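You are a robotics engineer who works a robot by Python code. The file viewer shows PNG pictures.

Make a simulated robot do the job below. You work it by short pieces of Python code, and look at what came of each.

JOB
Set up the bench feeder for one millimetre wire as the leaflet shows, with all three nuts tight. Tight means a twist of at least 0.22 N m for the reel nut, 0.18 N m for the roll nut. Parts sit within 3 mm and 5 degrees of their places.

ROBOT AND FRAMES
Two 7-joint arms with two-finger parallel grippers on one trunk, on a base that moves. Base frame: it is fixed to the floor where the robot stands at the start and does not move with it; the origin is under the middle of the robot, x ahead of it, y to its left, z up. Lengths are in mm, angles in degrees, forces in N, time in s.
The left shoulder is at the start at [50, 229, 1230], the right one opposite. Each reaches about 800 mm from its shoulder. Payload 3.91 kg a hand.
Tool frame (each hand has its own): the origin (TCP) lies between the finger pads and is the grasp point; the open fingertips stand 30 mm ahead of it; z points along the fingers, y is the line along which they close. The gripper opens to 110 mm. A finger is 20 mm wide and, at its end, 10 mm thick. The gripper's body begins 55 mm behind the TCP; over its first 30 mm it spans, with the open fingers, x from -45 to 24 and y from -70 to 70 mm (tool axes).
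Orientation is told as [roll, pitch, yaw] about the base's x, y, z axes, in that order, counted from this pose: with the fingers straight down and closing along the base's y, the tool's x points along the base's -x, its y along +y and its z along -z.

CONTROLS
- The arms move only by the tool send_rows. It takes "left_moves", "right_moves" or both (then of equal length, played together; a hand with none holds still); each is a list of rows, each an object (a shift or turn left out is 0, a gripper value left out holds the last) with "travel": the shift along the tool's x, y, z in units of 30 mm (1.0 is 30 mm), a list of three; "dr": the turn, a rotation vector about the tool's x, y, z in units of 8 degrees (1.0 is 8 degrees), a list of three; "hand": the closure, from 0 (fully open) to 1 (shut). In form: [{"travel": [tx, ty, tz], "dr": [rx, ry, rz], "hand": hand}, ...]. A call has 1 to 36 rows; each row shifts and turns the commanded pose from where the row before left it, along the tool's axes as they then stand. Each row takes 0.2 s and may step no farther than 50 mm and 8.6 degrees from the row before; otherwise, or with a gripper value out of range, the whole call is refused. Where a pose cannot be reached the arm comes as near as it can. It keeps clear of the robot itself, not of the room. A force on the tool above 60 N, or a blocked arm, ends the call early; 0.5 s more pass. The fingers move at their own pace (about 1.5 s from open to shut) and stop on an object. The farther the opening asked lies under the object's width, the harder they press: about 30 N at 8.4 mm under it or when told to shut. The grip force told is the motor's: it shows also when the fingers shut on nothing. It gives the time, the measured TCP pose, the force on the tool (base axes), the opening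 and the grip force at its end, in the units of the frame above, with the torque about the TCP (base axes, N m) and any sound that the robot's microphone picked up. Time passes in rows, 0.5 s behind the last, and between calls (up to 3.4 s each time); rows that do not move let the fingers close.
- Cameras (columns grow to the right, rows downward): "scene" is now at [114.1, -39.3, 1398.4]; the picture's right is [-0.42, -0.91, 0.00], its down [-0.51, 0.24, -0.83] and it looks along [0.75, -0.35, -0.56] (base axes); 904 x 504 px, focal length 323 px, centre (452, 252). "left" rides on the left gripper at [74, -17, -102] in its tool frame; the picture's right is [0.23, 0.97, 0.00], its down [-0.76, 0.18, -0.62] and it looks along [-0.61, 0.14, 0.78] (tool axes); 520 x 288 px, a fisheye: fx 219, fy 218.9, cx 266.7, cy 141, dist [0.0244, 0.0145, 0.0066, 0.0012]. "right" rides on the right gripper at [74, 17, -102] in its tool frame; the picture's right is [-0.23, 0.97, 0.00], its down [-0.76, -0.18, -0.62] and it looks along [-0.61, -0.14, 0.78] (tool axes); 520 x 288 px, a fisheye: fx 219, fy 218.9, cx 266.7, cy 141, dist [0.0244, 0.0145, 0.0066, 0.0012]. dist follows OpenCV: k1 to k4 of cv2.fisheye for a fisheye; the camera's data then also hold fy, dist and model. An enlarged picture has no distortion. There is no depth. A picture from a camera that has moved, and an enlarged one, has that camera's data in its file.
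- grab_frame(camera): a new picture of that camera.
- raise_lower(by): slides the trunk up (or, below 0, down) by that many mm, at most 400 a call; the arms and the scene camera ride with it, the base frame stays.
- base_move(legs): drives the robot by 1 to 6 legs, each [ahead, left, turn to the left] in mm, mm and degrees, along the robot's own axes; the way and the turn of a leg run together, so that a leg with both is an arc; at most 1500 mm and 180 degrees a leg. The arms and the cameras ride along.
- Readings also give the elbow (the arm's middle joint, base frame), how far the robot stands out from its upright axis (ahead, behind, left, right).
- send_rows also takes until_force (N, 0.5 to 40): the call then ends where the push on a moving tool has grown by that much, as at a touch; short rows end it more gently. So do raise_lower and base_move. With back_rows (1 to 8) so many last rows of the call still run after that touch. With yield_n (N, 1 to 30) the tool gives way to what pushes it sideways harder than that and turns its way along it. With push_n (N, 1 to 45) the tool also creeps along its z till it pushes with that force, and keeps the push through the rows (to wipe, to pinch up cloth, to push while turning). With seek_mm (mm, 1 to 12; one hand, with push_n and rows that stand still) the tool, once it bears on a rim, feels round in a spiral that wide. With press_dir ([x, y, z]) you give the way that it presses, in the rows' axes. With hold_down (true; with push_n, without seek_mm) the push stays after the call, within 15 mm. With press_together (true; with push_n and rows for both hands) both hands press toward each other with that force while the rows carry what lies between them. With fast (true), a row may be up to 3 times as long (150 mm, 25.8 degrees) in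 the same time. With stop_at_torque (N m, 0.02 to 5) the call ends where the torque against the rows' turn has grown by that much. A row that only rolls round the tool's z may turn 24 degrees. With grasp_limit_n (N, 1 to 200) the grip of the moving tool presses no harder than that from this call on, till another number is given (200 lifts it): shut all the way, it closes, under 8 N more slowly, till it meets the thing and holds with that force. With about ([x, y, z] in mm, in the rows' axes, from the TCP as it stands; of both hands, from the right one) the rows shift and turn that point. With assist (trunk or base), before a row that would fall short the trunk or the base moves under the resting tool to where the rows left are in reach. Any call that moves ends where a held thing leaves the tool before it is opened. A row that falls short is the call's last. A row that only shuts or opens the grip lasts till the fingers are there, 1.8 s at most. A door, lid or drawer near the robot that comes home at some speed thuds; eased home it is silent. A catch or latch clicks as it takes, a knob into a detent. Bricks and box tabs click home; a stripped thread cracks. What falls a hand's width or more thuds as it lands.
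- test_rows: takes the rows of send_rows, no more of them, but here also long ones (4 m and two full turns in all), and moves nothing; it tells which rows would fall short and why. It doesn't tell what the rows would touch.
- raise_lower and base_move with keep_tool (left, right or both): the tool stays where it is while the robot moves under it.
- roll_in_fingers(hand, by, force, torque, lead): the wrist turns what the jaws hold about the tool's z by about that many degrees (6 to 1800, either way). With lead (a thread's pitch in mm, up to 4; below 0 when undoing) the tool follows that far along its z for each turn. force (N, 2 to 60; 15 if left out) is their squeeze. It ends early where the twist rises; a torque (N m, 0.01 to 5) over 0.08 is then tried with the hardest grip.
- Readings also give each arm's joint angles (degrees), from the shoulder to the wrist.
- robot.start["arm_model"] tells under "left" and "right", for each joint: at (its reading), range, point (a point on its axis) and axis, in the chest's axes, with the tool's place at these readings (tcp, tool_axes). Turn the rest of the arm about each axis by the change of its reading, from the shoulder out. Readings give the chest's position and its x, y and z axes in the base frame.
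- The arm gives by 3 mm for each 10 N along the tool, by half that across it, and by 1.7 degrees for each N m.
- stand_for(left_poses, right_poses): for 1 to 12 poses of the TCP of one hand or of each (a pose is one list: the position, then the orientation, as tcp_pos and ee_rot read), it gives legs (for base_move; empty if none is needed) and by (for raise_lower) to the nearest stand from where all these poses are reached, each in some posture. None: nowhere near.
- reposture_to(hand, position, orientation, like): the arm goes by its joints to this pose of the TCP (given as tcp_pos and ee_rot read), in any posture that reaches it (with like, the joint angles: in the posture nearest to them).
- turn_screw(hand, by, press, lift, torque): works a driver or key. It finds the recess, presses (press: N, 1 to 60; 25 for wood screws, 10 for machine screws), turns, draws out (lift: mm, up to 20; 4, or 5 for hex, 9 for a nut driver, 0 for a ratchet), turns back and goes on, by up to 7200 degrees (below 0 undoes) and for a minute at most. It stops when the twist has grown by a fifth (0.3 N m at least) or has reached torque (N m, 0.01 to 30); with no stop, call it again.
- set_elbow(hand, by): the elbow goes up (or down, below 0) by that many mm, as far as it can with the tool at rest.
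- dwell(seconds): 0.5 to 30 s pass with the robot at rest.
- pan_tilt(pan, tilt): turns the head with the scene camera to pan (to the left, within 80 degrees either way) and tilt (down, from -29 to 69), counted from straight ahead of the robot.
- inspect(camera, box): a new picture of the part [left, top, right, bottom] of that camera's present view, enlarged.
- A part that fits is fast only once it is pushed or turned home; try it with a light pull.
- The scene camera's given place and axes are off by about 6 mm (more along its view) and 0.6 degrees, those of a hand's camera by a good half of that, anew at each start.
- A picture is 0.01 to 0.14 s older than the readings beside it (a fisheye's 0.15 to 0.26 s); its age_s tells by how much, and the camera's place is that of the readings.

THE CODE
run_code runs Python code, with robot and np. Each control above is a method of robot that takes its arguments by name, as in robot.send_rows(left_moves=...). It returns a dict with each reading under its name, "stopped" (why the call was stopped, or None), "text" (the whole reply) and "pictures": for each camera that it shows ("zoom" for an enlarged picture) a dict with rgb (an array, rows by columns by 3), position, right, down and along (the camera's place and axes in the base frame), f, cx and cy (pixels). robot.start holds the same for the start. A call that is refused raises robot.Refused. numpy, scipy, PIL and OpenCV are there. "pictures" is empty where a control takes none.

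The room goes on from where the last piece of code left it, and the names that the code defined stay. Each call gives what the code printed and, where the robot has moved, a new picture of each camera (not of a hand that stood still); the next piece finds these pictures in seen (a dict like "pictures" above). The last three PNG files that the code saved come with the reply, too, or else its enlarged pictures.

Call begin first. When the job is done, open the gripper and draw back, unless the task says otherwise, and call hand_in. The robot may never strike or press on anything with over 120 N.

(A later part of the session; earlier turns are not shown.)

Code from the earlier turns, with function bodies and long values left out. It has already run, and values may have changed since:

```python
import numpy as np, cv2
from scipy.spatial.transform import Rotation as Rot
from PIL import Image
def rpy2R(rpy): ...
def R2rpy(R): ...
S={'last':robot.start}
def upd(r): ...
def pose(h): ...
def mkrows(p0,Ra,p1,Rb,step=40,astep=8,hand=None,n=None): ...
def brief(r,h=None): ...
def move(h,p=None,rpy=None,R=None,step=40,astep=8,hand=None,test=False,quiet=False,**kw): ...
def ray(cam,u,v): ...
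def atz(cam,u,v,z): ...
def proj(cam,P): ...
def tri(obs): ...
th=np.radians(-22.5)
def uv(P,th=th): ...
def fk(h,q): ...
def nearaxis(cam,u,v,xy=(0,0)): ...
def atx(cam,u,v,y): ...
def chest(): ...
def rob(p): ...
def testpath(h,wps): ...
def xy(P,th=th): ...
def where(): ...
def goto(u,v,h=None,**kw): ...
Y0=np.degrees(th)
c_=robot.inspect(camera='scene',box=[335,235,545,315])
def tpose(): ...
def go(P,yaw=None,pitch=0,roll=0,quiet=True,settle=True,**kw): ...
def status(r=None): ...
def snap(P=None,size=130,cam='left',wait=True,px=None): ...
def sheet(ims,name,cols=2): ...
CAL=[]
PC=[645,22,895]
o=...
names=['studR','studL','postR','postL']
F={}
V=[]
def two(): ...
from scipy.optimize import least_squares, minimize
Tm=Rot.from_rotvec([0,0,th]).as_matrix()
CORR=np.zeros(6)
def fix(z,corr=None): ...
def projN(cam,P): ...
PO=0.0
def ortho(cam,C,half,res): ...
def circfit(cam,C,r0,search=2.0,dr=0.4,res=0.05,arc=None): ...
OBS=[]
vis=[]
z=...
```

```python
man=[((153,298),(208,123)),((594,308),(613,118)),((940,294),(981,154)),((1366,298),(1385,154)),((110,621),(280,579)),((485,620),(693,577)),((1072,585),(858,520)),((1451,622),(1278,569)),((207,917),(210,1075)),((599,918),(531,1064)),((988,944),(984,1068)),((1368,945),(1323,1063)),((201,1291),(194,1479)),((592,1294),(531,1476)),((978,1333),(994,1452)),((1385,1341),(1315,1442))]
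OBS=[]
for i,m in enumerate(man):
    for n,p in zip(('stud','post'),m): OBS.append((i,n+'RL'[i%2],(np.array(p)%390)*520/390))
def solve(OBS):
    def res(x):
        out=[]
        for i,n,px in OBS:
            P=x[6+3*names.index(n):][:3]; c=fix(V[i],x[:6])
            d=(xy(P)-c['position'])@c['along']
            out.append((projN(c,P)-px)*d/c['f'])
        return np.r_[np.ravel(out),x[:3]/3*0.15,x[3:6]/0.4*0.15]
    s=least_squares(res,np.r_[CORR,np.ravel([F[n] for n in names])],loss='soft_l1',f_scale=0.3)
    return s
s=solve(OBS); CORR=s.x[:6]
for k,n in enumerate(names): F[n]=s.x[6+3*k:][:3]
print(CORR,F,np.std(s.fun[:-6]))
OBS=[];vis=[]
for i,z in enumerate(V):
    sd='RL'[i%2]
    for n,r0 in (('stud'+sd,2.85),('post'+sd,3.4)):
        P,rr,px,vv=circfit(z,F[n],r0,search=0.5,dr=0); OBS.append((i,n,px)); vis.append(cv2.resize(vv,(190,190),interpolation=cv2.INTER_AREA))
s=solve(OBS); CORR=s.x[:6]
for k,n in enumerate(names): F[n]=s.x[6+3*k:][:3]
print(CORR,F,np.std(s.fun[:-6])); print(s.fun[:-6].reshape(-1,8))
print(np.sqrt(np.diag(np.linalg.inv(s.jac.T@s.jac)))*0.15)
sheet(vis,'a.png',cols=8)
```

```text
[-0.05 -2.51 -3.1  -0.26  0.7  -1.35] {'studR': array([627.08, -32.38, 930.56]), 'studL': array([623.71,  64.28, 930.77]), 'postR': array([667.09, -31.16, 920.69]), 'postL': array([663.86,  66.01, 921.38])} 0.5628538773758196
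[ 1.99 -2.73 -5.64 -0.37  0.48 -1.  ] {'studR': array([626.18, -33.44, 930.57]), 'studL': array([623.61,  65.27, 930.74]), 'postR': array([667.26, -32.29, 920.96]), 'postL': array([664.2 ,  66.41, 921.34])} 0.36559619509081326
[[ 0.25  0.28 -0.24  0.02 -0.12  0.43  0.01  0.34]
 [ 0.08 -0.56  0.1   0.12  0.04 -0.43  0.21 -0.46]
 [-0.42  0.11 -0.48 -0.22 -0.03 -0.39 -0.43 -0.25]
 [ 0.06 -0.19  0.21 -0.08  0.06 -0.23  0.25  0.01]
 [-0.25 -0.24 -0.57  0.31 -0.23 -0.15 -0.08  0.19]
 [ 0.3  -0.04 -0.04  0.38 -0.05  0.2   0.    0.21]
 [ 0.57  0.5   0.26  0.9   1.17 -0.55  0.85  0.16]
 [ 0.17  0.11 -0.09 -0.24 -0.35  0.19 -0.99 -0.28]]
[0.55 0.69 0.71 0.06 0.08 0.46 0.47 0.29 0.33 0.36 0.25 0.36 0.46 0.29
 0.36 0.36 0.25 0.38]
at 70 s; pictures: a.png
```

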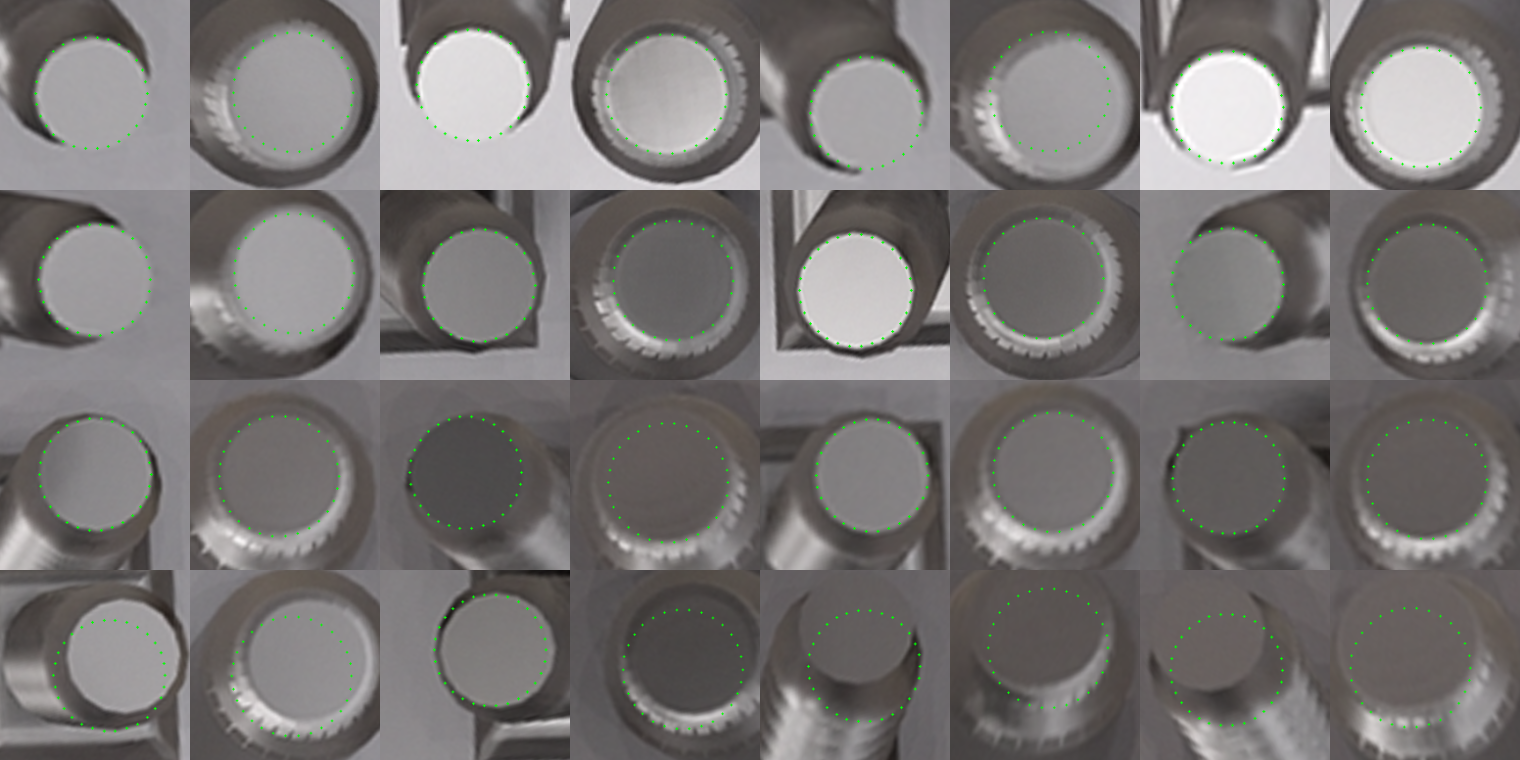

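```python
for z in V[::2]:
    print(z['R'].T@(z['position']-z['tcp']), np.round(z['R'].T@z['along'],4).tolist(), z['f'],z['cx'],z['cy'],z['rgb'].shape, np.round(z['R'].T@z['full']['along'],4).tolist())
def atzT(cam,px,z): return uv(atz(fix(cam),px[0],px[1],z))
OBS=[];vis=[]
for i,m in enumerate(man):
    sd='RL'[i%2]
    for n,p,r0 in zip(('stud'+sd,'post'+sd),m,(2.9,3.5)):
        C=atzT(V[i],(np.array(p)%390)*520/390,F[n][2])
        P,rr,px,vv=circfit(V[i],C,r0,search=0.4,dr=0.1); OBS.append((i,n,px)); vis.append(cv2.resize(vv,(190,190),interpolation=cv2.INTER_AREA))
D0={ (i,n):(xy(F[n])-V[i]['position'])@V[i]['along']/V[i]['f'] for i,n,_ in OBS}
def solve(OBS,w=0.15):
    def res(x):
        out=[]
        for i,n,px in OBS:
            P=x[6+3*names.index(n):][:3]; c=fix(V[i],x[:6])
            out.append((projN(c,P)-px)*D0[i,n]*(1 if n[0]=='s' else 0.6))
        return np.r_[np.ravel(out),x[:3]/3*w,x[3:6]/0.4*w]
    return least_squares(res,np.r_[CORR,np.ravel([F[n] for n in names])])
s=solve(OBS); CORR=s.x[:6]
for k,n in enumerate(names): F[n]=s.x[6+3*k:][:3]
print(CORR,F,np.std(s.fun[:-6])); print(s.fun[:-6].reshape(-1,8))
sheet(vis,'a.png',cols=8)
```

```text
[  74.12  -17.9  -100.49] [-0.6068, 0.1397, 0.7825] 1139.7 -69.6 521.1 (520, 520, 3) [-0.6068, 0.1397, 0.7825]
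[  73.26  -19.17 -101.2 ] [-0.6068, 0.1399, 0.7825] 1083.9 9.2 664.5 (520, 520, 3) [-0.6068, 0.1399, 0.7825]
[  75.25  -17.11 -101.11] [-0.6072, 0.1412, 0.7818] 1268.6 224.4 317.9 (520, 520, 3) [-0.6072, 0.1412, 0.7818]
[  73.27  -18.34 -102.18] [-0.6049, 0.1426, 0.7834] 1119.2 162.9 883.3 (520, 520, 3) [-0.6049, 0.1426, 0.7834]
[  73.46  -16.17 -101.34] [-0.6076, 0.1413, 0.7816] 1066.6 592.2 647.3 (520, 520, 3) [-0.6076, 0.1413, 0.7816]
[  73.3   -17.07 -100.44] [-0.6065, 0.1412, 0.7824] 999.0 496.7 751.9 (520, 520, 3) [-0.6065, 0.1412, 0.7824]
[  74.12  -18.19 -100.66] [-0.6074, 0.141, 0.7818] 1086.5 618.2 609.0 (520, 520, 3) [-0.6074, 0.141, 0.7818]
[  71.79  -16.25 -101.21] [-0.6079, 0.1421, 0.7813] 1052.1 579.2 670.3 (520, 520, 3) [-0.6079, 0.1421, 0.7813]
[ 3.84 -4.33 -7.54 -0.34  0.11 -2.14] {'studR': array([627.38, -34.37, 931.56]), 'studL': array([622.62,  65.23, 931.29]), 'postR': array([668.45, -32.39, 921.97]), 'postL': array([663.75,  67.26, 921.8 ])} 0.41313113490737385
[[ 0.21  0.47  0.26  0.26 -0.13  0.53 -0.04  0.22]
 [ 0.35 -0.46 -0.05 -0.43  0.03 -0.41  0.1  -0.42]
 [-0.3   0.3  -0.38  0.05 -0.08 -0.03 -0.2  -0.  ]
 [-0.2   0.22  0.14  0.24 -0.15 -0.19 -0.02  0.02]
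 [-0.43  0.48 -0.45  0.33 -0.57  0.37 -0.28  0.05]
 [ 0.1   0.39 -0.12  0.27  0.1   0.42  0.04  0.29]
 [ 1.11 -0.02  0.75  0.2   1.19 -0.37  0.8  -0.28]
 [-0.38 -0.92 -0.3  -0.54 -0.67 -0.76 -0.55 -0.28]]
at 70 s; pictures: a.png
```

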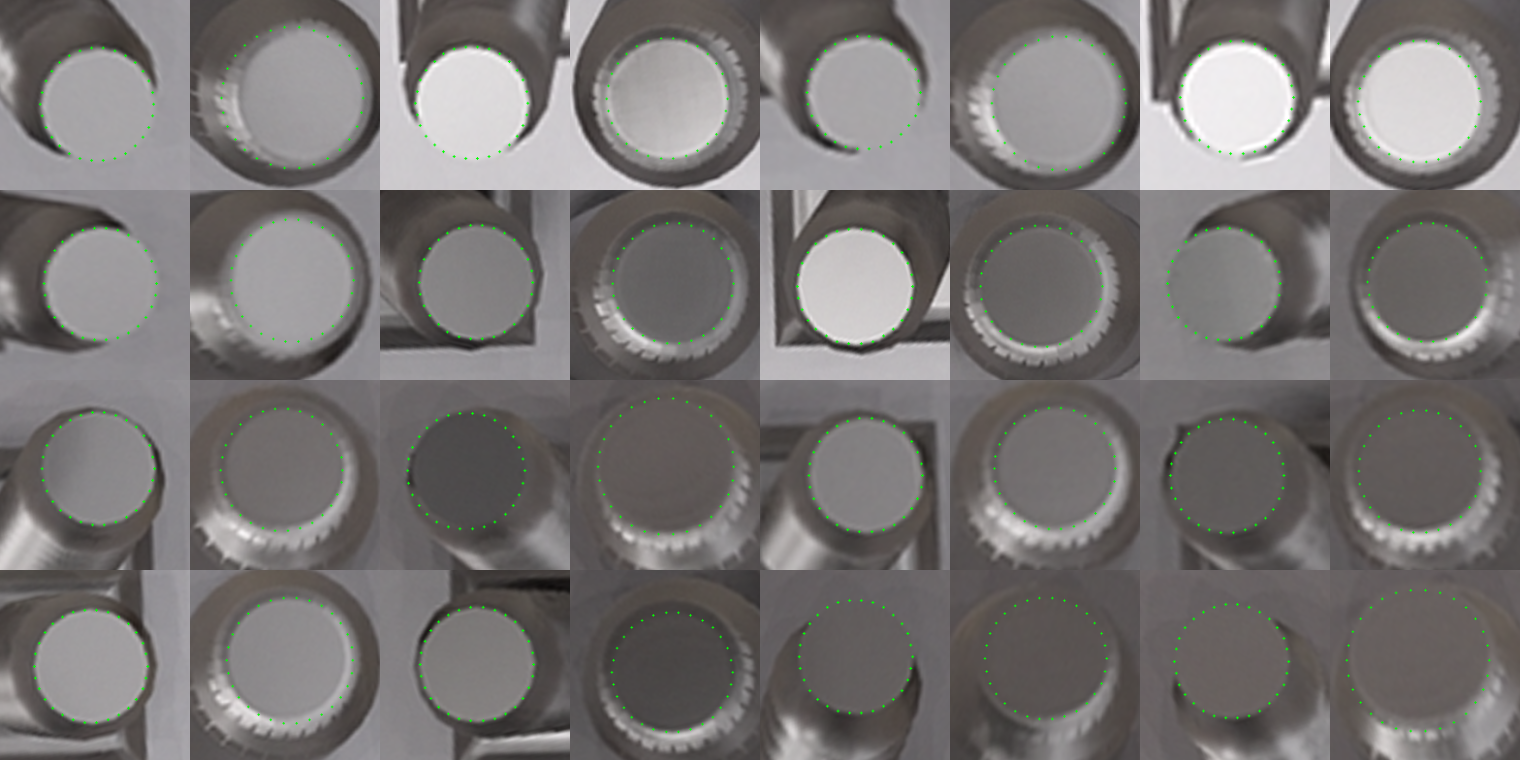

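```python
M_t=np.mean([z['R'].T@(z['position']-z['tcp']) for z in V[::2]],0)
M_R=np.mean([z['R'].T@np.array([z['right'],z['down'],z['along']]).T for z in V[::2]],0); M_R=Rot.from_matrix(M_R).as_matrix()
print(M_t,M_R)
WP,WR=0,0
def fix(z,corr=None):
    corr=CORR if corr is None else corr
    if z.get('cam')!='left': return z
    R=z['R']; dR=R@Rot.from_rotvec(np.radians(corr[3:])).as_matrix()@R.T
    o=dict(z); o['position']=(1-WP)*np.array(z['position'])+WP*(z['tcp']+R@M_t)+R@corr[:3]
    for j,k in enumerate(('right','down','along')): o[k]=dR@((1-WR)*np.array(z[k])+WR*R@M_R[:,j])
    o['cam']='fixed'
    return o
for WP in(0,0.5,1):
    for WR in (0,0.5,1):
        s=solve(OBS); print(WP,WR,s.x[:6],np.std(s.fun[:-6]),s.x[6:12])
```

```text
[  73.57  -17.52 -101.08] [[ 0.23 -0.76 -0.61]
 [ 0.97  0.18  0.14]
 [ 0.   -0.62  0.78]]
0 0 [ 3.84 -4.33 -7.54 -0.34  0.11 -2.14] 0.4131311503776775 [627.38 -34.37 931.56 622.62  65.23 931.29]
0 0.5 [ 3.78 -4.01 -7.69 -0.26  0.15 -2.1 ] 0.40068652186513426 [627.34 -34.42 931.43 622.61  65.25 931.21]
0 1 [ 3.73 -3.69 -7.84 -0.17  0.2  -2.06] 0.4033829761602341 [627.31 -34.48 931.3  622.6   65.27 931.14]
0.5 0 [ 4.47 -2.16 -5.31 -0.12  0.02 -1.07] 0.2651695872856031 [626.15 -34.36 929.59 623.17  65.13 929.45]
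0.5 0.5 [ 4.43 -1.81 -5.48 -0.04  0.06 -1.02] 0.25104461427569197 [626.09 -34.41 929.46 623.17  65.15 929.37]
0.5 1 [ 4.38 -1.46 -5.64  0.04  0.1  -0.96] 0.2607276953386687 [626.03 -34.46 929.32 623.17  65.18 929.29]
1 0 [ 5.47 -0.12 -3.59  0.08 -0.12 -0.03] 0.2293921779466318 [624.87 -34.54 927.57 623.62  65.14 927.55]
1 0.5 [ 5.44  0.26 -3.76  0.17 -0.08  0.04] 0.2175411563444123 [624.79 -34.58 927.44 623.64  65.18 927.47]
1 1 [ 5.4   0.64 -3.93  0.25 -0.04  0.12] 0.23285632984822427 [624.71 -34.63 927.31 623.65  65.22 927.4 ]
at 70 s; pictures: none, as the robot has not moved
```

```python
WP,WR=1,0.5
s=solve(OBS); CORR=s.x[:6]
for k,n in enumerate(names): F[n]=s.x[6+3*k:][:3]
print(CORR,F); print(s.fun[:-6].reshape(-1,8))
def triT(obs):
    P,e=tri([(fix(c),u,v) for c,u,v in obs]); return uv(P),e
k=520/390
print('pinR',triT([(V[0],20*k,161*k),(V[2],(841-780)*k,187*k),(V[4],176*k,(432-390)*k),(V[6],(919-780)*k,(732-390)*k),(V[8],375*k,(1015-780)*k),(V[10],(1103-780)*k,(1025-780)*k),(V[12],371*k,(1419-1170)*k)]))
print('pinL',triT([(V[3],(1495-1170)*k,242*k),(V[5],(618-390)*k,(760-390)*k),(V[7],(1400-1170)*k,(423-390)*k),(V[9],(400-390)*k,(938-780)*k),(V[11],(1228-1170)*k,(969-780)*k),(V[15],(1192-1170)*k,(1324-1170)*k)]))
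def grid(im,C,half,step=10,col=(0,255,0)):
    im=im.copy(); n=im.shape[0]; res=2*half/n
    for ax in(0,1):
        for t in np.arange(np.ceil((C[ax]-half)/step)*step,C[ax]+half,step):
            p=int(round((n-1)/2+(C[ax]-t)/res))
            if ax==0:
                cv2.line(im,(0,p),(8,p),col,1); cv2.putText(im,'%d'%t,(10,p+4),0,0.35,col,1)
            else:
                cv2.line(im,(p,0),(p,8),col,1); cv2.putText(im,'%d'%t,(p-10,20),0,0.35,col,1)
    for a in np.arange(np.ceil((C[0]-half)/step)*step,C[0]+half,step):
        for b in np.arange(np.ceil((C[1]-half)/step)*step,C[1]+half,step):
            cv2.circle(im,(int(round((n-1)/2+(C[1]-b)/res)),int(round((n-1)/2+(C[0]-a)/res))),1,col,-1)
    return im
def top(cam,C,half,n=500,step=10): return grid(ortho(cam,C,half,2*half/n),C,half,step)
ims=[]
for i in [0,4,6,8,12,14]:
    ims.append(top(V[i],[624.8,-34.6,893],16,n=380,step=5))
for i in [1,5,7,9,13,15]:
    ims.append(top(V[i],[623.6,65.2,908],16,n=380,step=5))
sheet(ims,'a.png',cols=3)
```

```text
[ 5.44  0.26 -3.76  0.17 -0.08  0.04] {'studR': array([624.79, -34.58, 927.44]), 'studL': array([623.64,  65.18, 927.47]), 'postR': array([666.02, -34.11, 917.89]), 'postL': array([664.88,  65.71, 917.92])}
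[[ 0.36  0.32  0.4   0.21  0.34  0.32  0.24  0.2 ]
 [-0.24  0.13 -0.35 -0.09 -0.42  0.19 -0.18 -0.02]
 [ 0.09 -0.22 -0.03 -0.15  0.09 -0.37 -0.   -0.23]
 [-0.12 -0.29  0.   -0.13 -0.07 -0.11 -0.05 -0.09]
 [ 0.1   0.4  -0.05  0.27  0.02  0.56  0.1   0.19]
 [ 0.39 -0.14  0.14 -0.1   0.26 -0.05  0.2  -0.01]
 [-0.04 -0.05  0.09 -0.01 -0.23 -0.13 -0.07 -0.09]
 [-0.16 -0.16 -0.11 -0.07 -0.38 -0.29 -0.33 -0.04]]
pinR (array([644.78,   3.67, 909.26]), [0.39, 0.36, 0.26, 0.47, 0.64, 0.5, 0.13])
pinL (array([644.6 ,  27.58, 909.2 ]), [0.7, 0.46, 0.55, 0.92, 0.29, 0.47])
at 70 s; pictures: a.png
```

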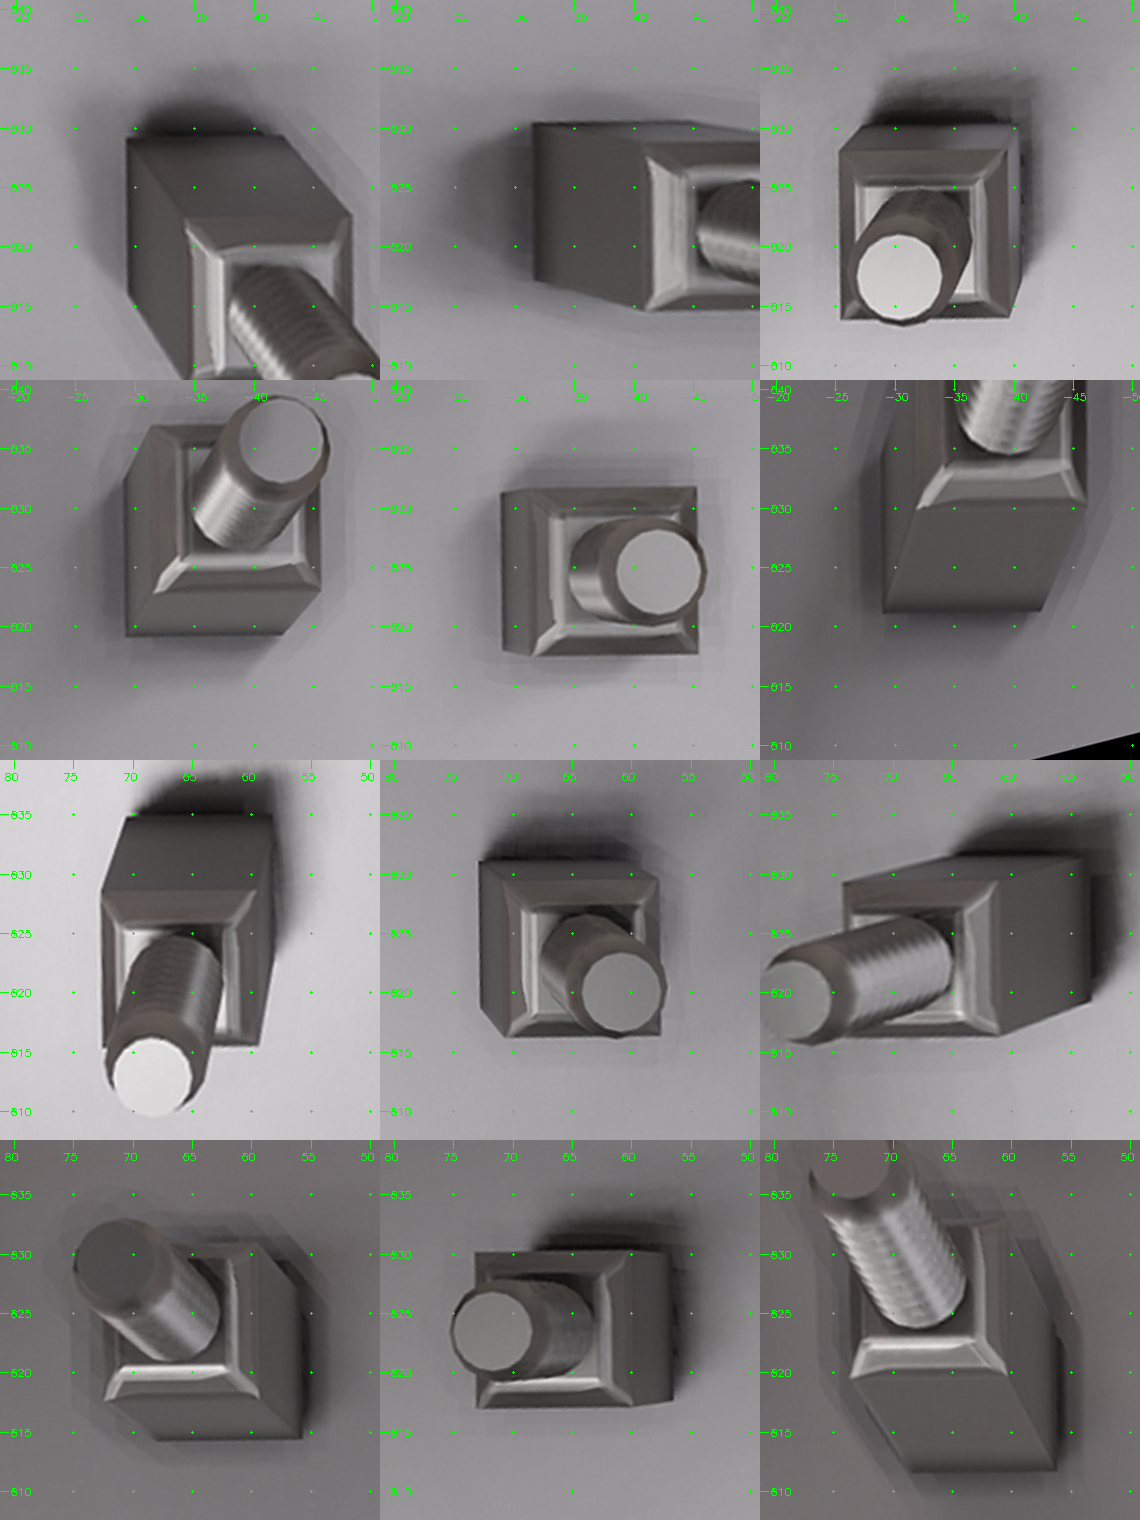

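```python
FY=0.66
F['pinR']=np.array([644.8,3.6,909.3]); F['pinL']=np.array([644.55,27.6,909.3])
go([645,100,1060],0)
SP=[]
for P,yaw in [([660,235,1040],0),([645,235,1040],90),([630,235,1040],180)]:
    go(P,yaw); SP.append(snap([643,235,935],110)); status()
sheet(SP,'a.png',cols=3)
```

```text
TCP [ 660.54  233.45 1039.6 ] rot [ 0.4 -0.1 -0.2] F [-0.24 -0.21  0.  ] T [ 0.01 -0.01 -0.03] gap 110.0 gf 0.0 J [ 117.   86. -118.  122.  -89.   88. -118.] stop None
TCP [ 646.64  233.32 1042.3 ] rot [ 0.  -0.3 89.9] F [-0.69  0.36  0.4 ] T [-0.06 -0.02  0.01] gap 110.0 gf 0.1 J [ 111.   88. -111.  125.  -90.   90.  -26.] stop None
TCP [ 626.77  234.5  1039.5 ] rot [  0.4   0.1 180.3] F [-0.1  0.5 -0.4] T [ 0.02 -0.   -0.02] gap 110.0 gf 0.1 J [ 105.   90. -105.  129.  -90.   90.   66.] stop None
at 79 s; pictures: scene, left, a.png
```

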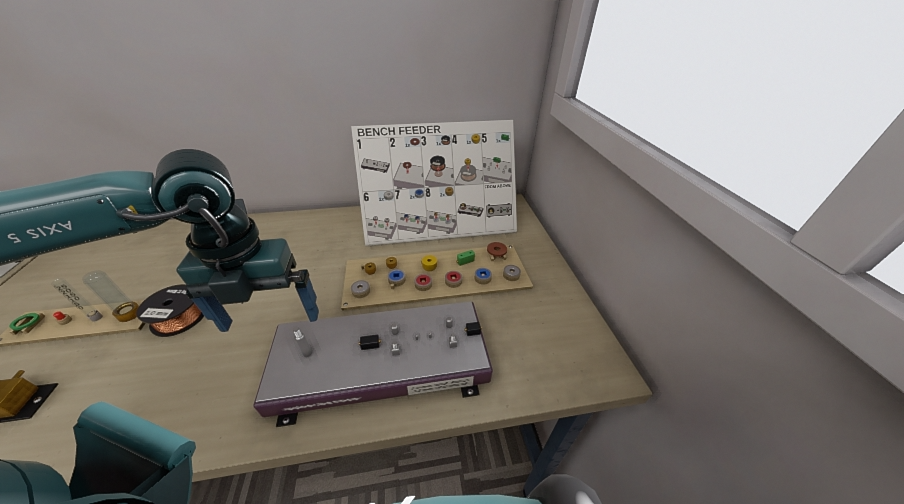

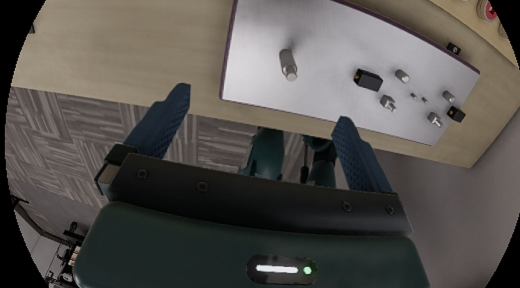

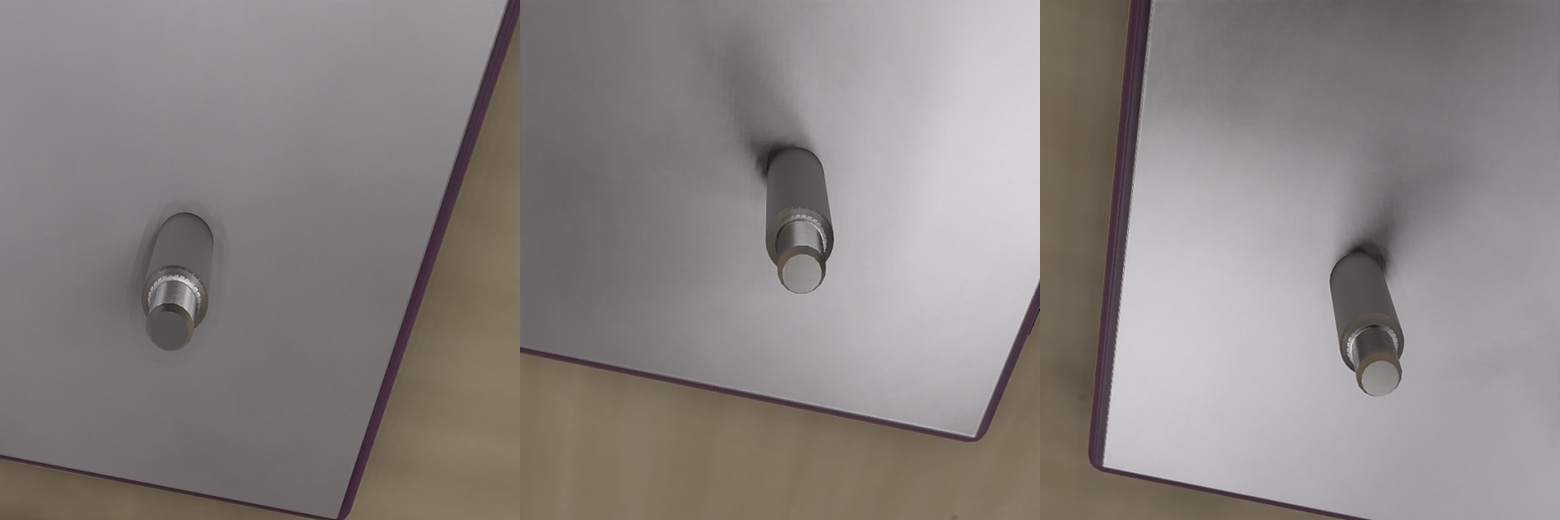

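```python
def multicirc(cams,P,r0,search=1.0,dr=0.2,it=2,res=0.05):
    for _ in range(it):
        obs=[];vis=[];rs=[]
        for c in cams:
            Q,rr,px,vv=circfit(c,P,r0,search=search,dr=dr,res=res); obs.append((c,*px)); vis.append(cv2.resize(vv,(300,300),interpolation=cv2.INTER_AREA)); rs.append(rr)
        P,e=triT(obs)
    return P,e,np.array(rs),vis
P,e=triT([(SP[0],169,331),(SP[1],801-520,273),(SP[2],1380-1040,378)]); print(P,e)
P,e,rs,vis=multicirc(SP,P,4.3,search=0.6,dr=0.3); print(P,e,rs); F['spin']=P
for c in SP: vis.append(top(c,[P[0],P[1],897.7],15,n=300,step=5))
for c in SP: vis.append(top(c,[P[0],P[1],942],15,n=300,step=5))
sheet(vis,'a.png',cols=3)
print(chest()[0])
```

```text
[642.46 215.15 968.1 ] [0.59, 1.23, 0.76]
[642.28 215.09 968.12] [0.43, 1.0, 0.64] [3.94 4.17 3.93]
[ 188.4  -23.3 1230.1]
at 79 s; pictures: a.png
```

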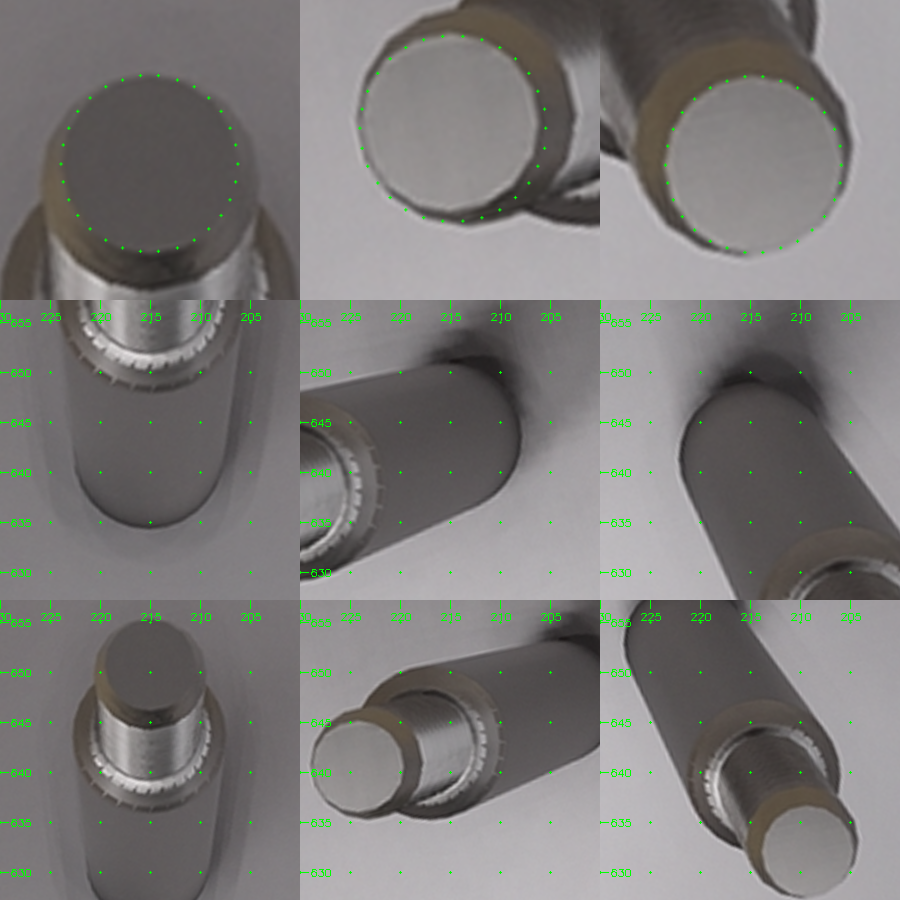

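```python
F['spin']=np.array([642.4,215.2,968.])
go([640,150,1080],45)
r=goto(235,-25,-39); status(r)
r=upd(robot.pan_tilt(pan=15,tilt=40))
print(chest()[0], uv(pose('right')[0]))
```

```text
at [237.31 -23.37 -38.5 ] None [435.0, 309.0, 582.0, 431.0]
TCP [ 709.07  -20.62 1079.2 ] rot [ 0.3 -0.2 33.3] F [-0.05 -0.13  0.3 ] T [-0.01 -0.02  0.03] gap 110.0 gf 0.0 J [ 110.   71. -105.  123.  -82.   90.  -57.] stop None
[ 213.1 -115.7 1229.2] [-149.91 -136.67  554.  ]
at 87 s; pictures: scene, right, left
```

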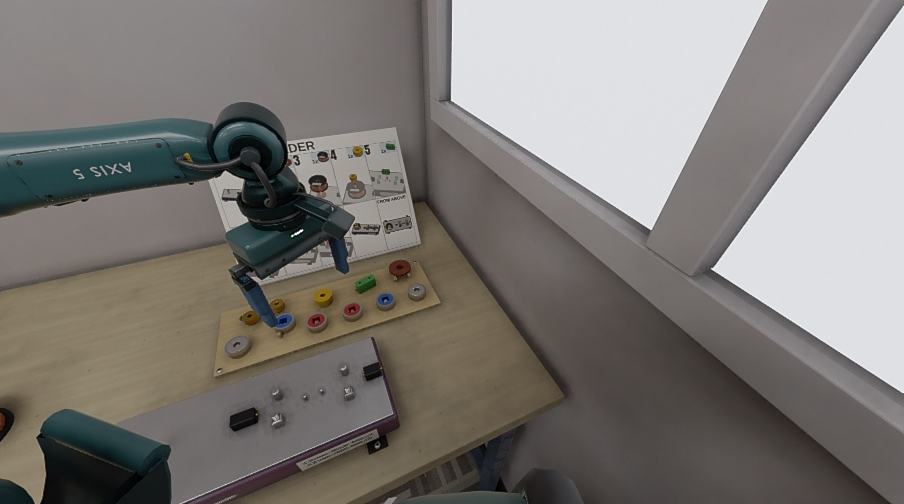

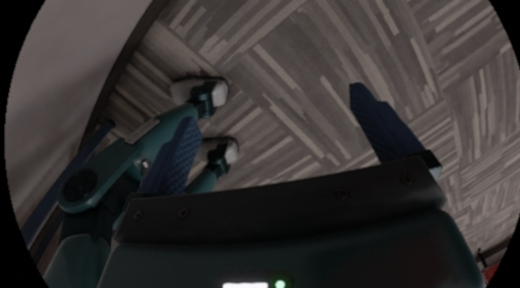

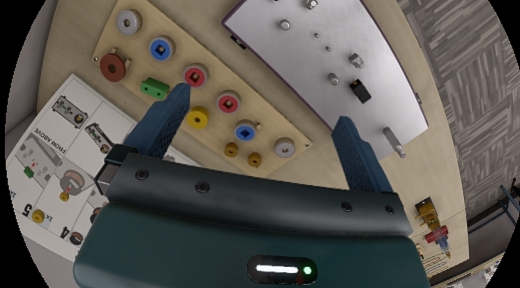

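```python
go([670,15,1000],0)
def check_feeder(size=87,show=True):
    vis=[];D=[]
    for k,sd in enumerate('RL'):
        z=snap((F['stud'+sd]+F['post'+sd])/2,size,wait=(k==0))
        for n,r0 in (('stud'+sd,2.87),):
            P,rr,px,vv=circfit(z,F[n],r0,search=3,dr=0); print(n,P-F[n]); vis.append(vv); D.append(P-F[n])
    return D,vis
D,vis=check_feeder(); status()
TR=[]
for P in [[850,110,985],[850,10,985],[840,-90,985],[820,-170,985]]:
    go(P,0); TR.append(snap([850,P[1]-5,868],170)); status()
sheet(vis,'b.png',cols=2)
sheet(TR,'a.png',cols=2)
```

```text
studR [-0.37 -0.11  0.  ]
studL [-0.27 -0.69  0.  ]
TCP [668.21  14.52 999.2 ] rot [-0.1  0.1 -0.3] F [0.81 0.66 0.2 ] T [-0.03 -0.02  0.01] gap 110.0 gf 0.0 J [ 100.   80. -110.  135.  -96.   82.  -86.] stop None
TCP [850.04 107.04 982.9 ] rot [-0.1 -0.1  0.1] F [-0.56  0.31  1.  ] T [ 0.   -0.01 -0.01] gap 110.0 gf 0.1 J [  95.   84. -106.   98.  -91.   79. -128.] stop None
TCP [849.9   15.41 986.  ] rot [ 0.  -0.1  0.1] F [-0.38  0.39 -0.4 ] T [-0.01  0.02  0.  ] gap 110.0 gf 0.1 J [  99.   69. -111.   94.  -88.   77. -117.] stop None
TCP [838.23 -89.43 987.9 ] rot [-0.1 -0.1  0.1] F [-0.34  0.29  0.2 ] T [-0.01  0.03 -0.03] gap 110.0 gf 0.1 J [  96.   53. -108.   87.  -86.   76. -108.] stop None
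TCP [ 823.47 -170.34  984.2 ] rot [0.1 0.  0.1] F [0.  0.  0.4] T [-0.03 -0.    0.01] gap 110.0 gf 0.1 J [  95.   39. -108.   78.  -83.   76. -104.] stop None
at 96 s; pictures: scene, left, b.png, a.png
```

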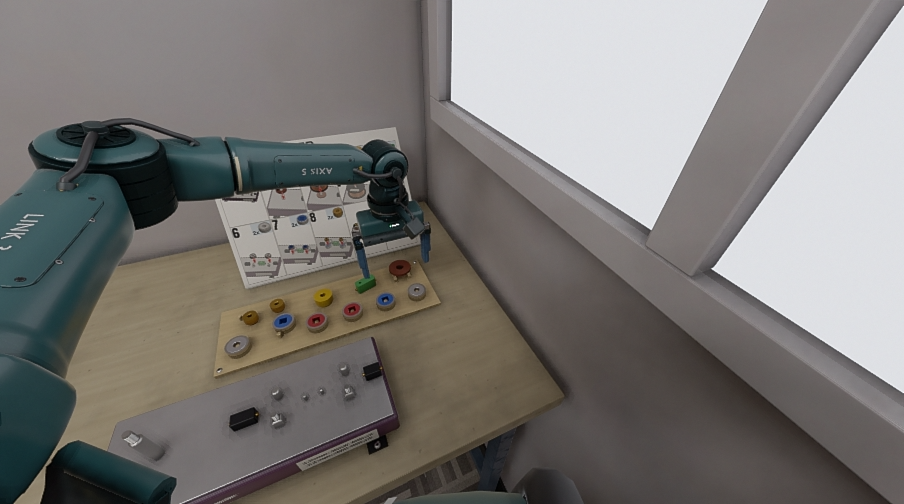

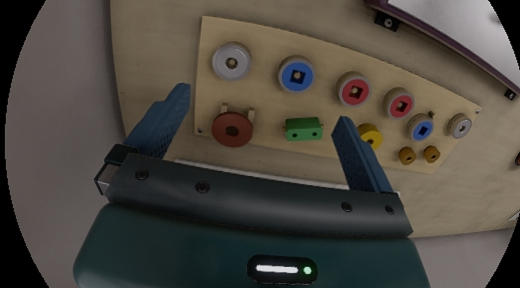

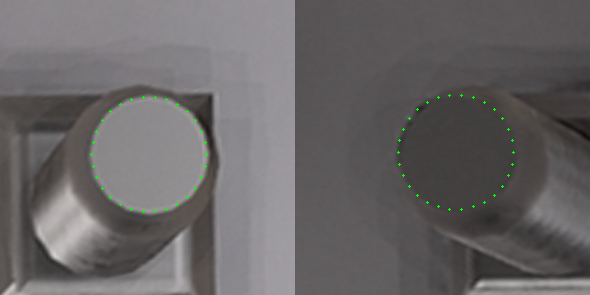

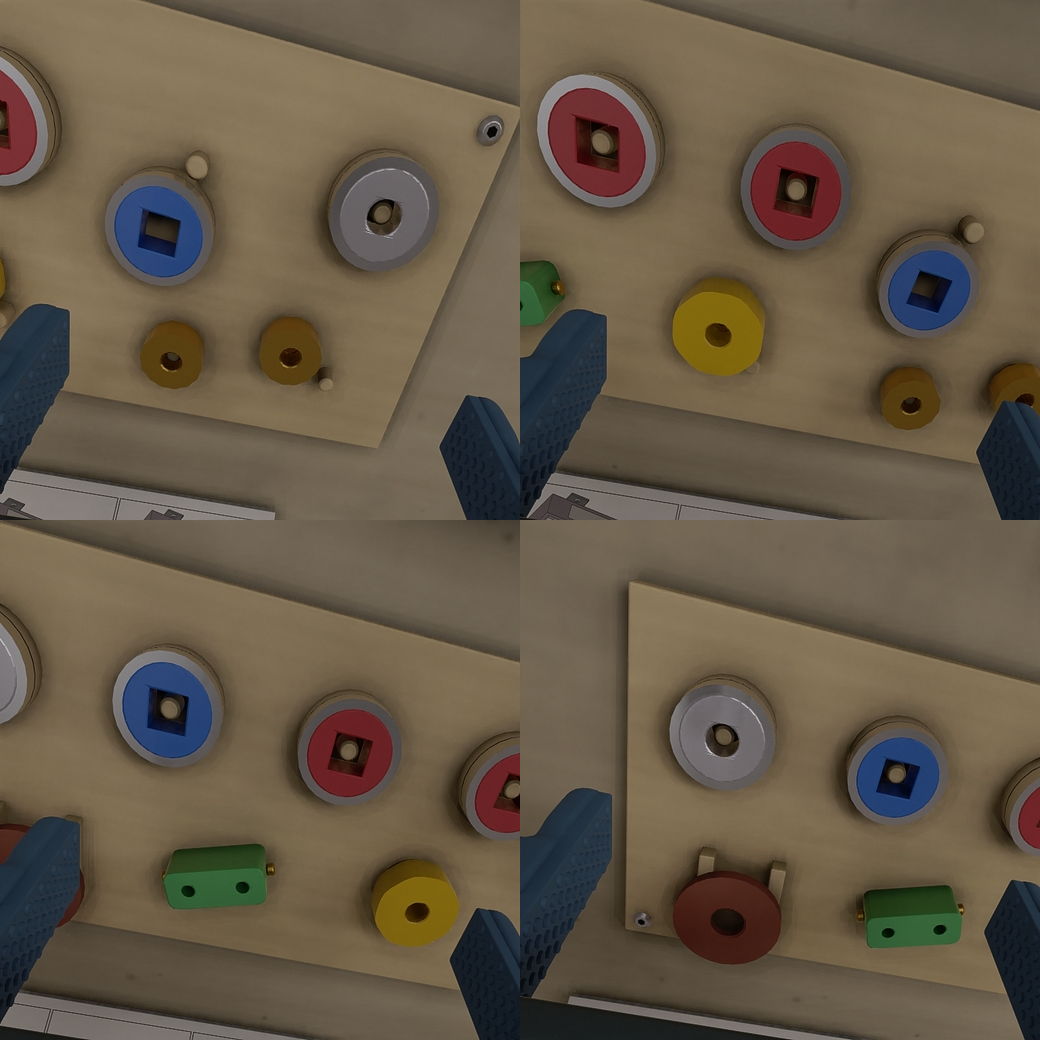

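```python
T=[870,-190,965]
r=go(T,0); status(r)
status(upd(robot.dwell(seconds=1.0)))
status(upd(robot.send_rows(left_moves=[{'travel':[0,0,0]}]*2)))
for i in range(3):
    r=go(T,0); status(r)
    status(upd(robot.dwell(seconds=0.5)))
W1=snap([895,-190,870],87)
print(S['last'].keys())
```

```text
TCP [ 869.17 -188.43  962.9 ] rot [ 0.2  0.4 -0.4] F [-0.29  0.96  0.2 ] T [0.02 0.04 0.  ] gap 110.0 gf 0.1 J [  90.   32. -106.   59.  -81.   76. -116.] stop None
TCP [ 869.28 -188.17  963.3 ] rot [ 0.1  0.2 -0.3] F [-0.59 -0.68 -1.1 ] T [ 0.01 -0.02  0.03] gap 110.0 gf 0.1 J [  90.   32. -107.   59.  -81.   76. -116.] stop None
TCP [ 869.28 -188.17  963.2 ] rot [ 0.1  0.2 -0.3] F [-0.37 -1.45  0.4 ] T [-0.01  0.02  0.03] gap 110.0 gf 0.1 J [  90.   32. -107.   59.  -81.   76. -116.] stop None
TCP [ 871.02 -192.1   966.8 ] rot [0.1 0.2 0.2] F [ 0.21 -0.78 -0.6 ] T [-0.03 -0.    0.05] gap 110.0 gf 0.0 J [  90.   31. -106.   58.  -81.   76. -115.] stop None
TCP [ 870.74 -192.21  966.8 ] rot [0.1 0.2 0.1] F [-0.88  0.82  0.2 ] T [0.   0.   0.01] gap 110.0 gf 0.0 J [  90.   31. -106.   58.  -81.   76. -115.] stop None
TCP [ 869.74 -189.81  962.9 ] rot [ 0.  -0.3  0.1] F [-0.06 -0.89  0.  ] T [-0.01  0.01  0.01] gap 110.0 gf 0.1 J [  90.   32. -107.   59.  -82.   76. -115.] stop None
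TCP [ 870.11 -189.66  963.2 ] rot [ 0.  -0.3  0.1] F [ 0.73 -0.46 -0.2 ] T [-0.01 -0.02  0.01] gap 110.0 gf 0.1 J [  90.   32. -107.   59.  -82.   76. -115.] stop None
TCP [ 870.08 -191.41  964.9 ] rot [0.  0.2 0.1] F [-0.05 -0.67  0.  ] T [-0.03  0.01 -0.02] gap 110.0 gf 0.1 J [  90.   31. -106.   59.  -81.   76. -115.] stop None
TCP [ 869.93 -191.57  964.7 ] rot [0.  0.2 0.1] F [-0.18 -0.08 -0.2 ] T [-0.01 -0.01  0.01] gap 110.0 gf 0.1 J [  90.   31. -106.   59.  -81.   76. -115.] stop None
dict_keys(['stopped', 'text', 'clock', 'left_tcp_pos', 'left_ee_rot', 'left_wrist_force', 'left_mean force', 'left_wrist_torque', 'left_finger_gap', 'left_gripper_force', 'left_joint angles', 'left_elbow', 'right_tcp_pos', 'right_ee_rot', 'right_wrist_force', 'right_mean force', 'right_wrist_torque', 'right_finger_gap', 'right_gripper_force', 'right_joint angles', 'right_elbow', 'trunk travel left (down, up)', 'robot x, y, heading', 'stands out', 'chest position', 'chest axes', 'head pan, tilt', 'pictures'])
at 102 s; pictures: scene, left, 189_zoom.png
```

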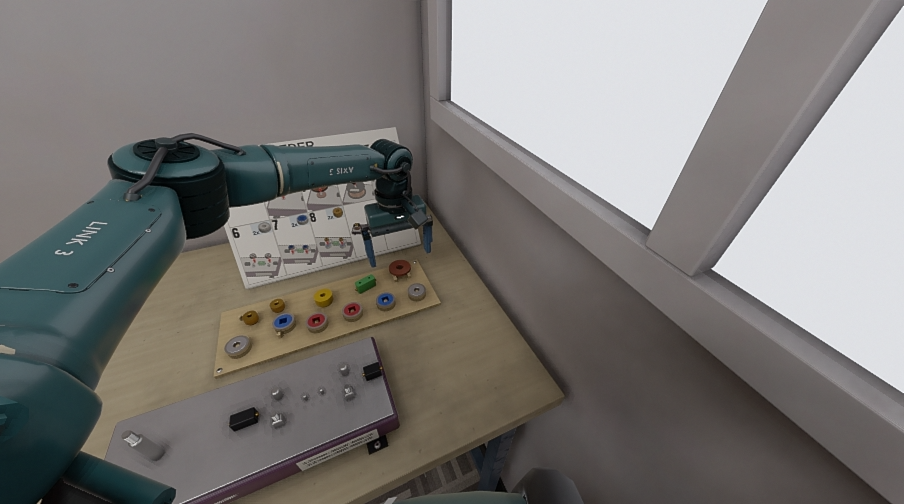

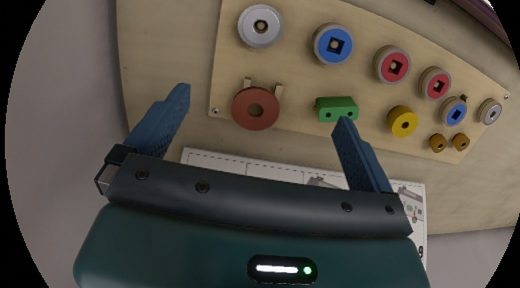

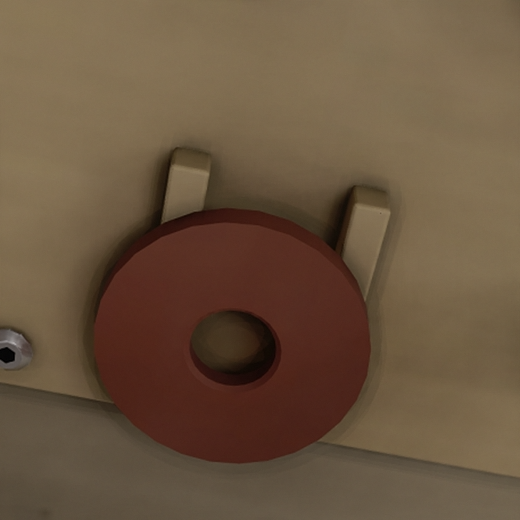

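```python
def step(d,n=1,hand=None,**kw):
    R=pose('left')[1]; t=R.T@xy(d)/30/n
    row={'travel':[float(a) for a in t]}
    if hand is not None: row['hand']=float(hand)
    return upd(robot.send_rows(left_moves=[row]*n,**kw))
cum=np.zeros(3); p0=tpose()[0]
for d in [[0,.3,0]]*4+[[0,-.3,0]]*4+[[0,0,.5]]*3+[[0,0,-.5]]*3+[[.5,0,0]]*2+[[-.5,0,0]]*2+[[0,0,5],[0,0,-5],[0,5,0],[0,-5,0],[0,0,0.01]]:
    r=step(d); cum+=d; print(d,'err',tpose()[0]-p0-cum,np.array(r['left_ee_rot'])-[0,0,Y0],r['left_joint angles'],r['chest position'])
```

```text
[0, 0.3, 0] err [-0.33  2.05  1.9 ] [0.  0.2 0.1] [90.2, 31.4, -106.4, 58.8, -81.1, 76.4, -115.1] [212.1, -116.4, 1229.8]
[0, 0.3, 0] err [-0.29  1.66  1.9 ] [0.  0.2 0.1] [90.2, 31.4, -106.4, 58.8, -81.1, 76.4, -115.1] [212.1, -116.5, 1229.8]
[0, 0.3, 0] err [1.96 0.13 2.3 ] [0.  0.2 0.2] [90.2, 31.2, -106.3, 58.3, -81.0, 76.5, -115.4] [212.1, -116.5, 1229.8]
[0, 0.3, 0] err [1.61 0.66 2.4 ] [0.  0.1 0.1] [90.2, 31.4, -106.4, 58.5, -81.1, 76.4, -115.4] [212.1, -116.5, 1229.8]
[0, -0.3, 0] err [1.52 0.92 2.3 ] [0.  0.2 0.1] [90.2, 31.4, -106.3, 58.5, -81.1, 76.5, -115.4] [212.1, -116.4, 1229.8]
[0, -0.3, 0] err [1.02 1.12 1.  ] [0.  0.2 0.1] [90.1, 31.3, -106.3, 58.4, -81.1, 76.4, -115.3] [212.1, -116.4, 1229.8]
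[0, -0.3, 0] err [1.02 1.42 1.1 ] [0.  0.2 0.1] [90.1, 31.3, -106.3, 58.4, -81.1, 76.4, -115.3] [212.1, -116.5, 1229.8]
[0, -0.3, 0] err [-0.18 -0.62  1.4 ] [0.  0.2 0.1] [90.1, 31.2, -106.3, 58.4, -81.1, 76.4, -115.3] [212.1, -116.5, 1229.8]
[0, 0, 0.5] err [ 0.3 -0.2  2.4] [0.  0.2 0.1] [90.1, 31.0, -106.3, 57.9, -81.0, 76.5, -115.5] [212.1, -116.5, 1229.8]
[0, 0, 0.5] err [ 0.13 -0.05  0.7 ] [0.  0.2 0.1] [90.2, 31.0, -106.3, 58.3, -81.1, 76.5, -115.2] [212.1, -116.5, 1229.8]
[0, 0, 0.5] err [0.37 0.15 0.2 ] [0.  0.2 0.1] [90.2, 31.0, -106.3, 58.3, -81.1, 76.6, -115.2] [212.1, -116.5, 1229.8]
[0, 0, -0.5] err [0.41 1.36 0.  ] [0.  0.2 0.1] [90.1, 31.1, -106.3, 58.2, -81.1, 76.4, -115.3] [212.1, -116.5, 1229.8]
[0, 0, -0.5] err [0.41 1.36 0.5 ] [0.  0.2 0.1] [90.1, 31.1, -106.3, 58.2, -81.1, 76.4, -115.3] [212.1, -116.5, 1229.8]
[0, 0, -0.5] err [-0.22 -1.82 -0.1 ] [0.  0.2 0.1] [89.9, 30.9, -106.3, 58.1, -81.1, 76.3, -115.3] [212.1, -116.5, 1229.8]
[0.5, 0, 0] err [-0.76 -1.73 -0.1 ] [0.  0.2 0.1] [89.9, 30.9, -106.3, 58.1, -81.1, 76.3, -115.2] [212.1, -116.5, 1229.8]
[0.5, 0, 0] err [ 0.22 -1.12  0.7 ] [0.  0.2 0.1] [90.0, 30.9, -106.2, 57.8, -81.1, 76.5, -115.6] [212.2, -116.5, 1229.8]
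[-0.5, 0, 0] err [ 0.72 -1.12  0.9 ] [0.  0.2 0.1] [90.0, 30.9, -106.2, 57.8, -81.1, 76.5, -115.5] [212.1, -116.5, 1229.8]
[-0.5, 0, 0] err [0.  0.  1.2] [0.  0.2 0.1] [90.0, 31.1, -106.3, 58.3, -81.1, 76.4, -115.3] [212.1, -116.4, 1229.8]
[0, 0, 5] err [-0.14 -0.71  1.2 ] [0.  0.2 0.1] [90.6, 31.2, -106.1, 58.5, -81.1, 77.0, -115.2] [212.1, -116.5, 1229.8]
[0, 0, -5] err [0.  0.  1.7] [0.  0.2 0.1] [90.0, 31.0, -106.1, 58.2, -81.2, 76.6, -115.3] [212.2, -116.6, 1229.8]
[0, 5, 0] err [ 0.52 -0.24  0.2 ] [0.  0.2 0.1] [90.1, 32.0, -106.3, 59.4, -81.4, 76.3, -115.0] [212.2, -116.3, 1229.8]
[0, -5, 0] err [-0.42 -0.28  1.  ] [0.  0.2 0.2] [89.9, 31.1, -106.1, 58.3, -81.3, 76.5, -115.2] [212.1, -116.5, 1229.8]
[0, 0, 0.01] err [-0.57 -0.45  0.89] [0.  0.2 0.1] [89.9, 31.1, -106.1, 58.3, -81.3, 76.5, -115.2] [212.1, -116.5, 1229.8]
at 112 s; pictures: scene
```

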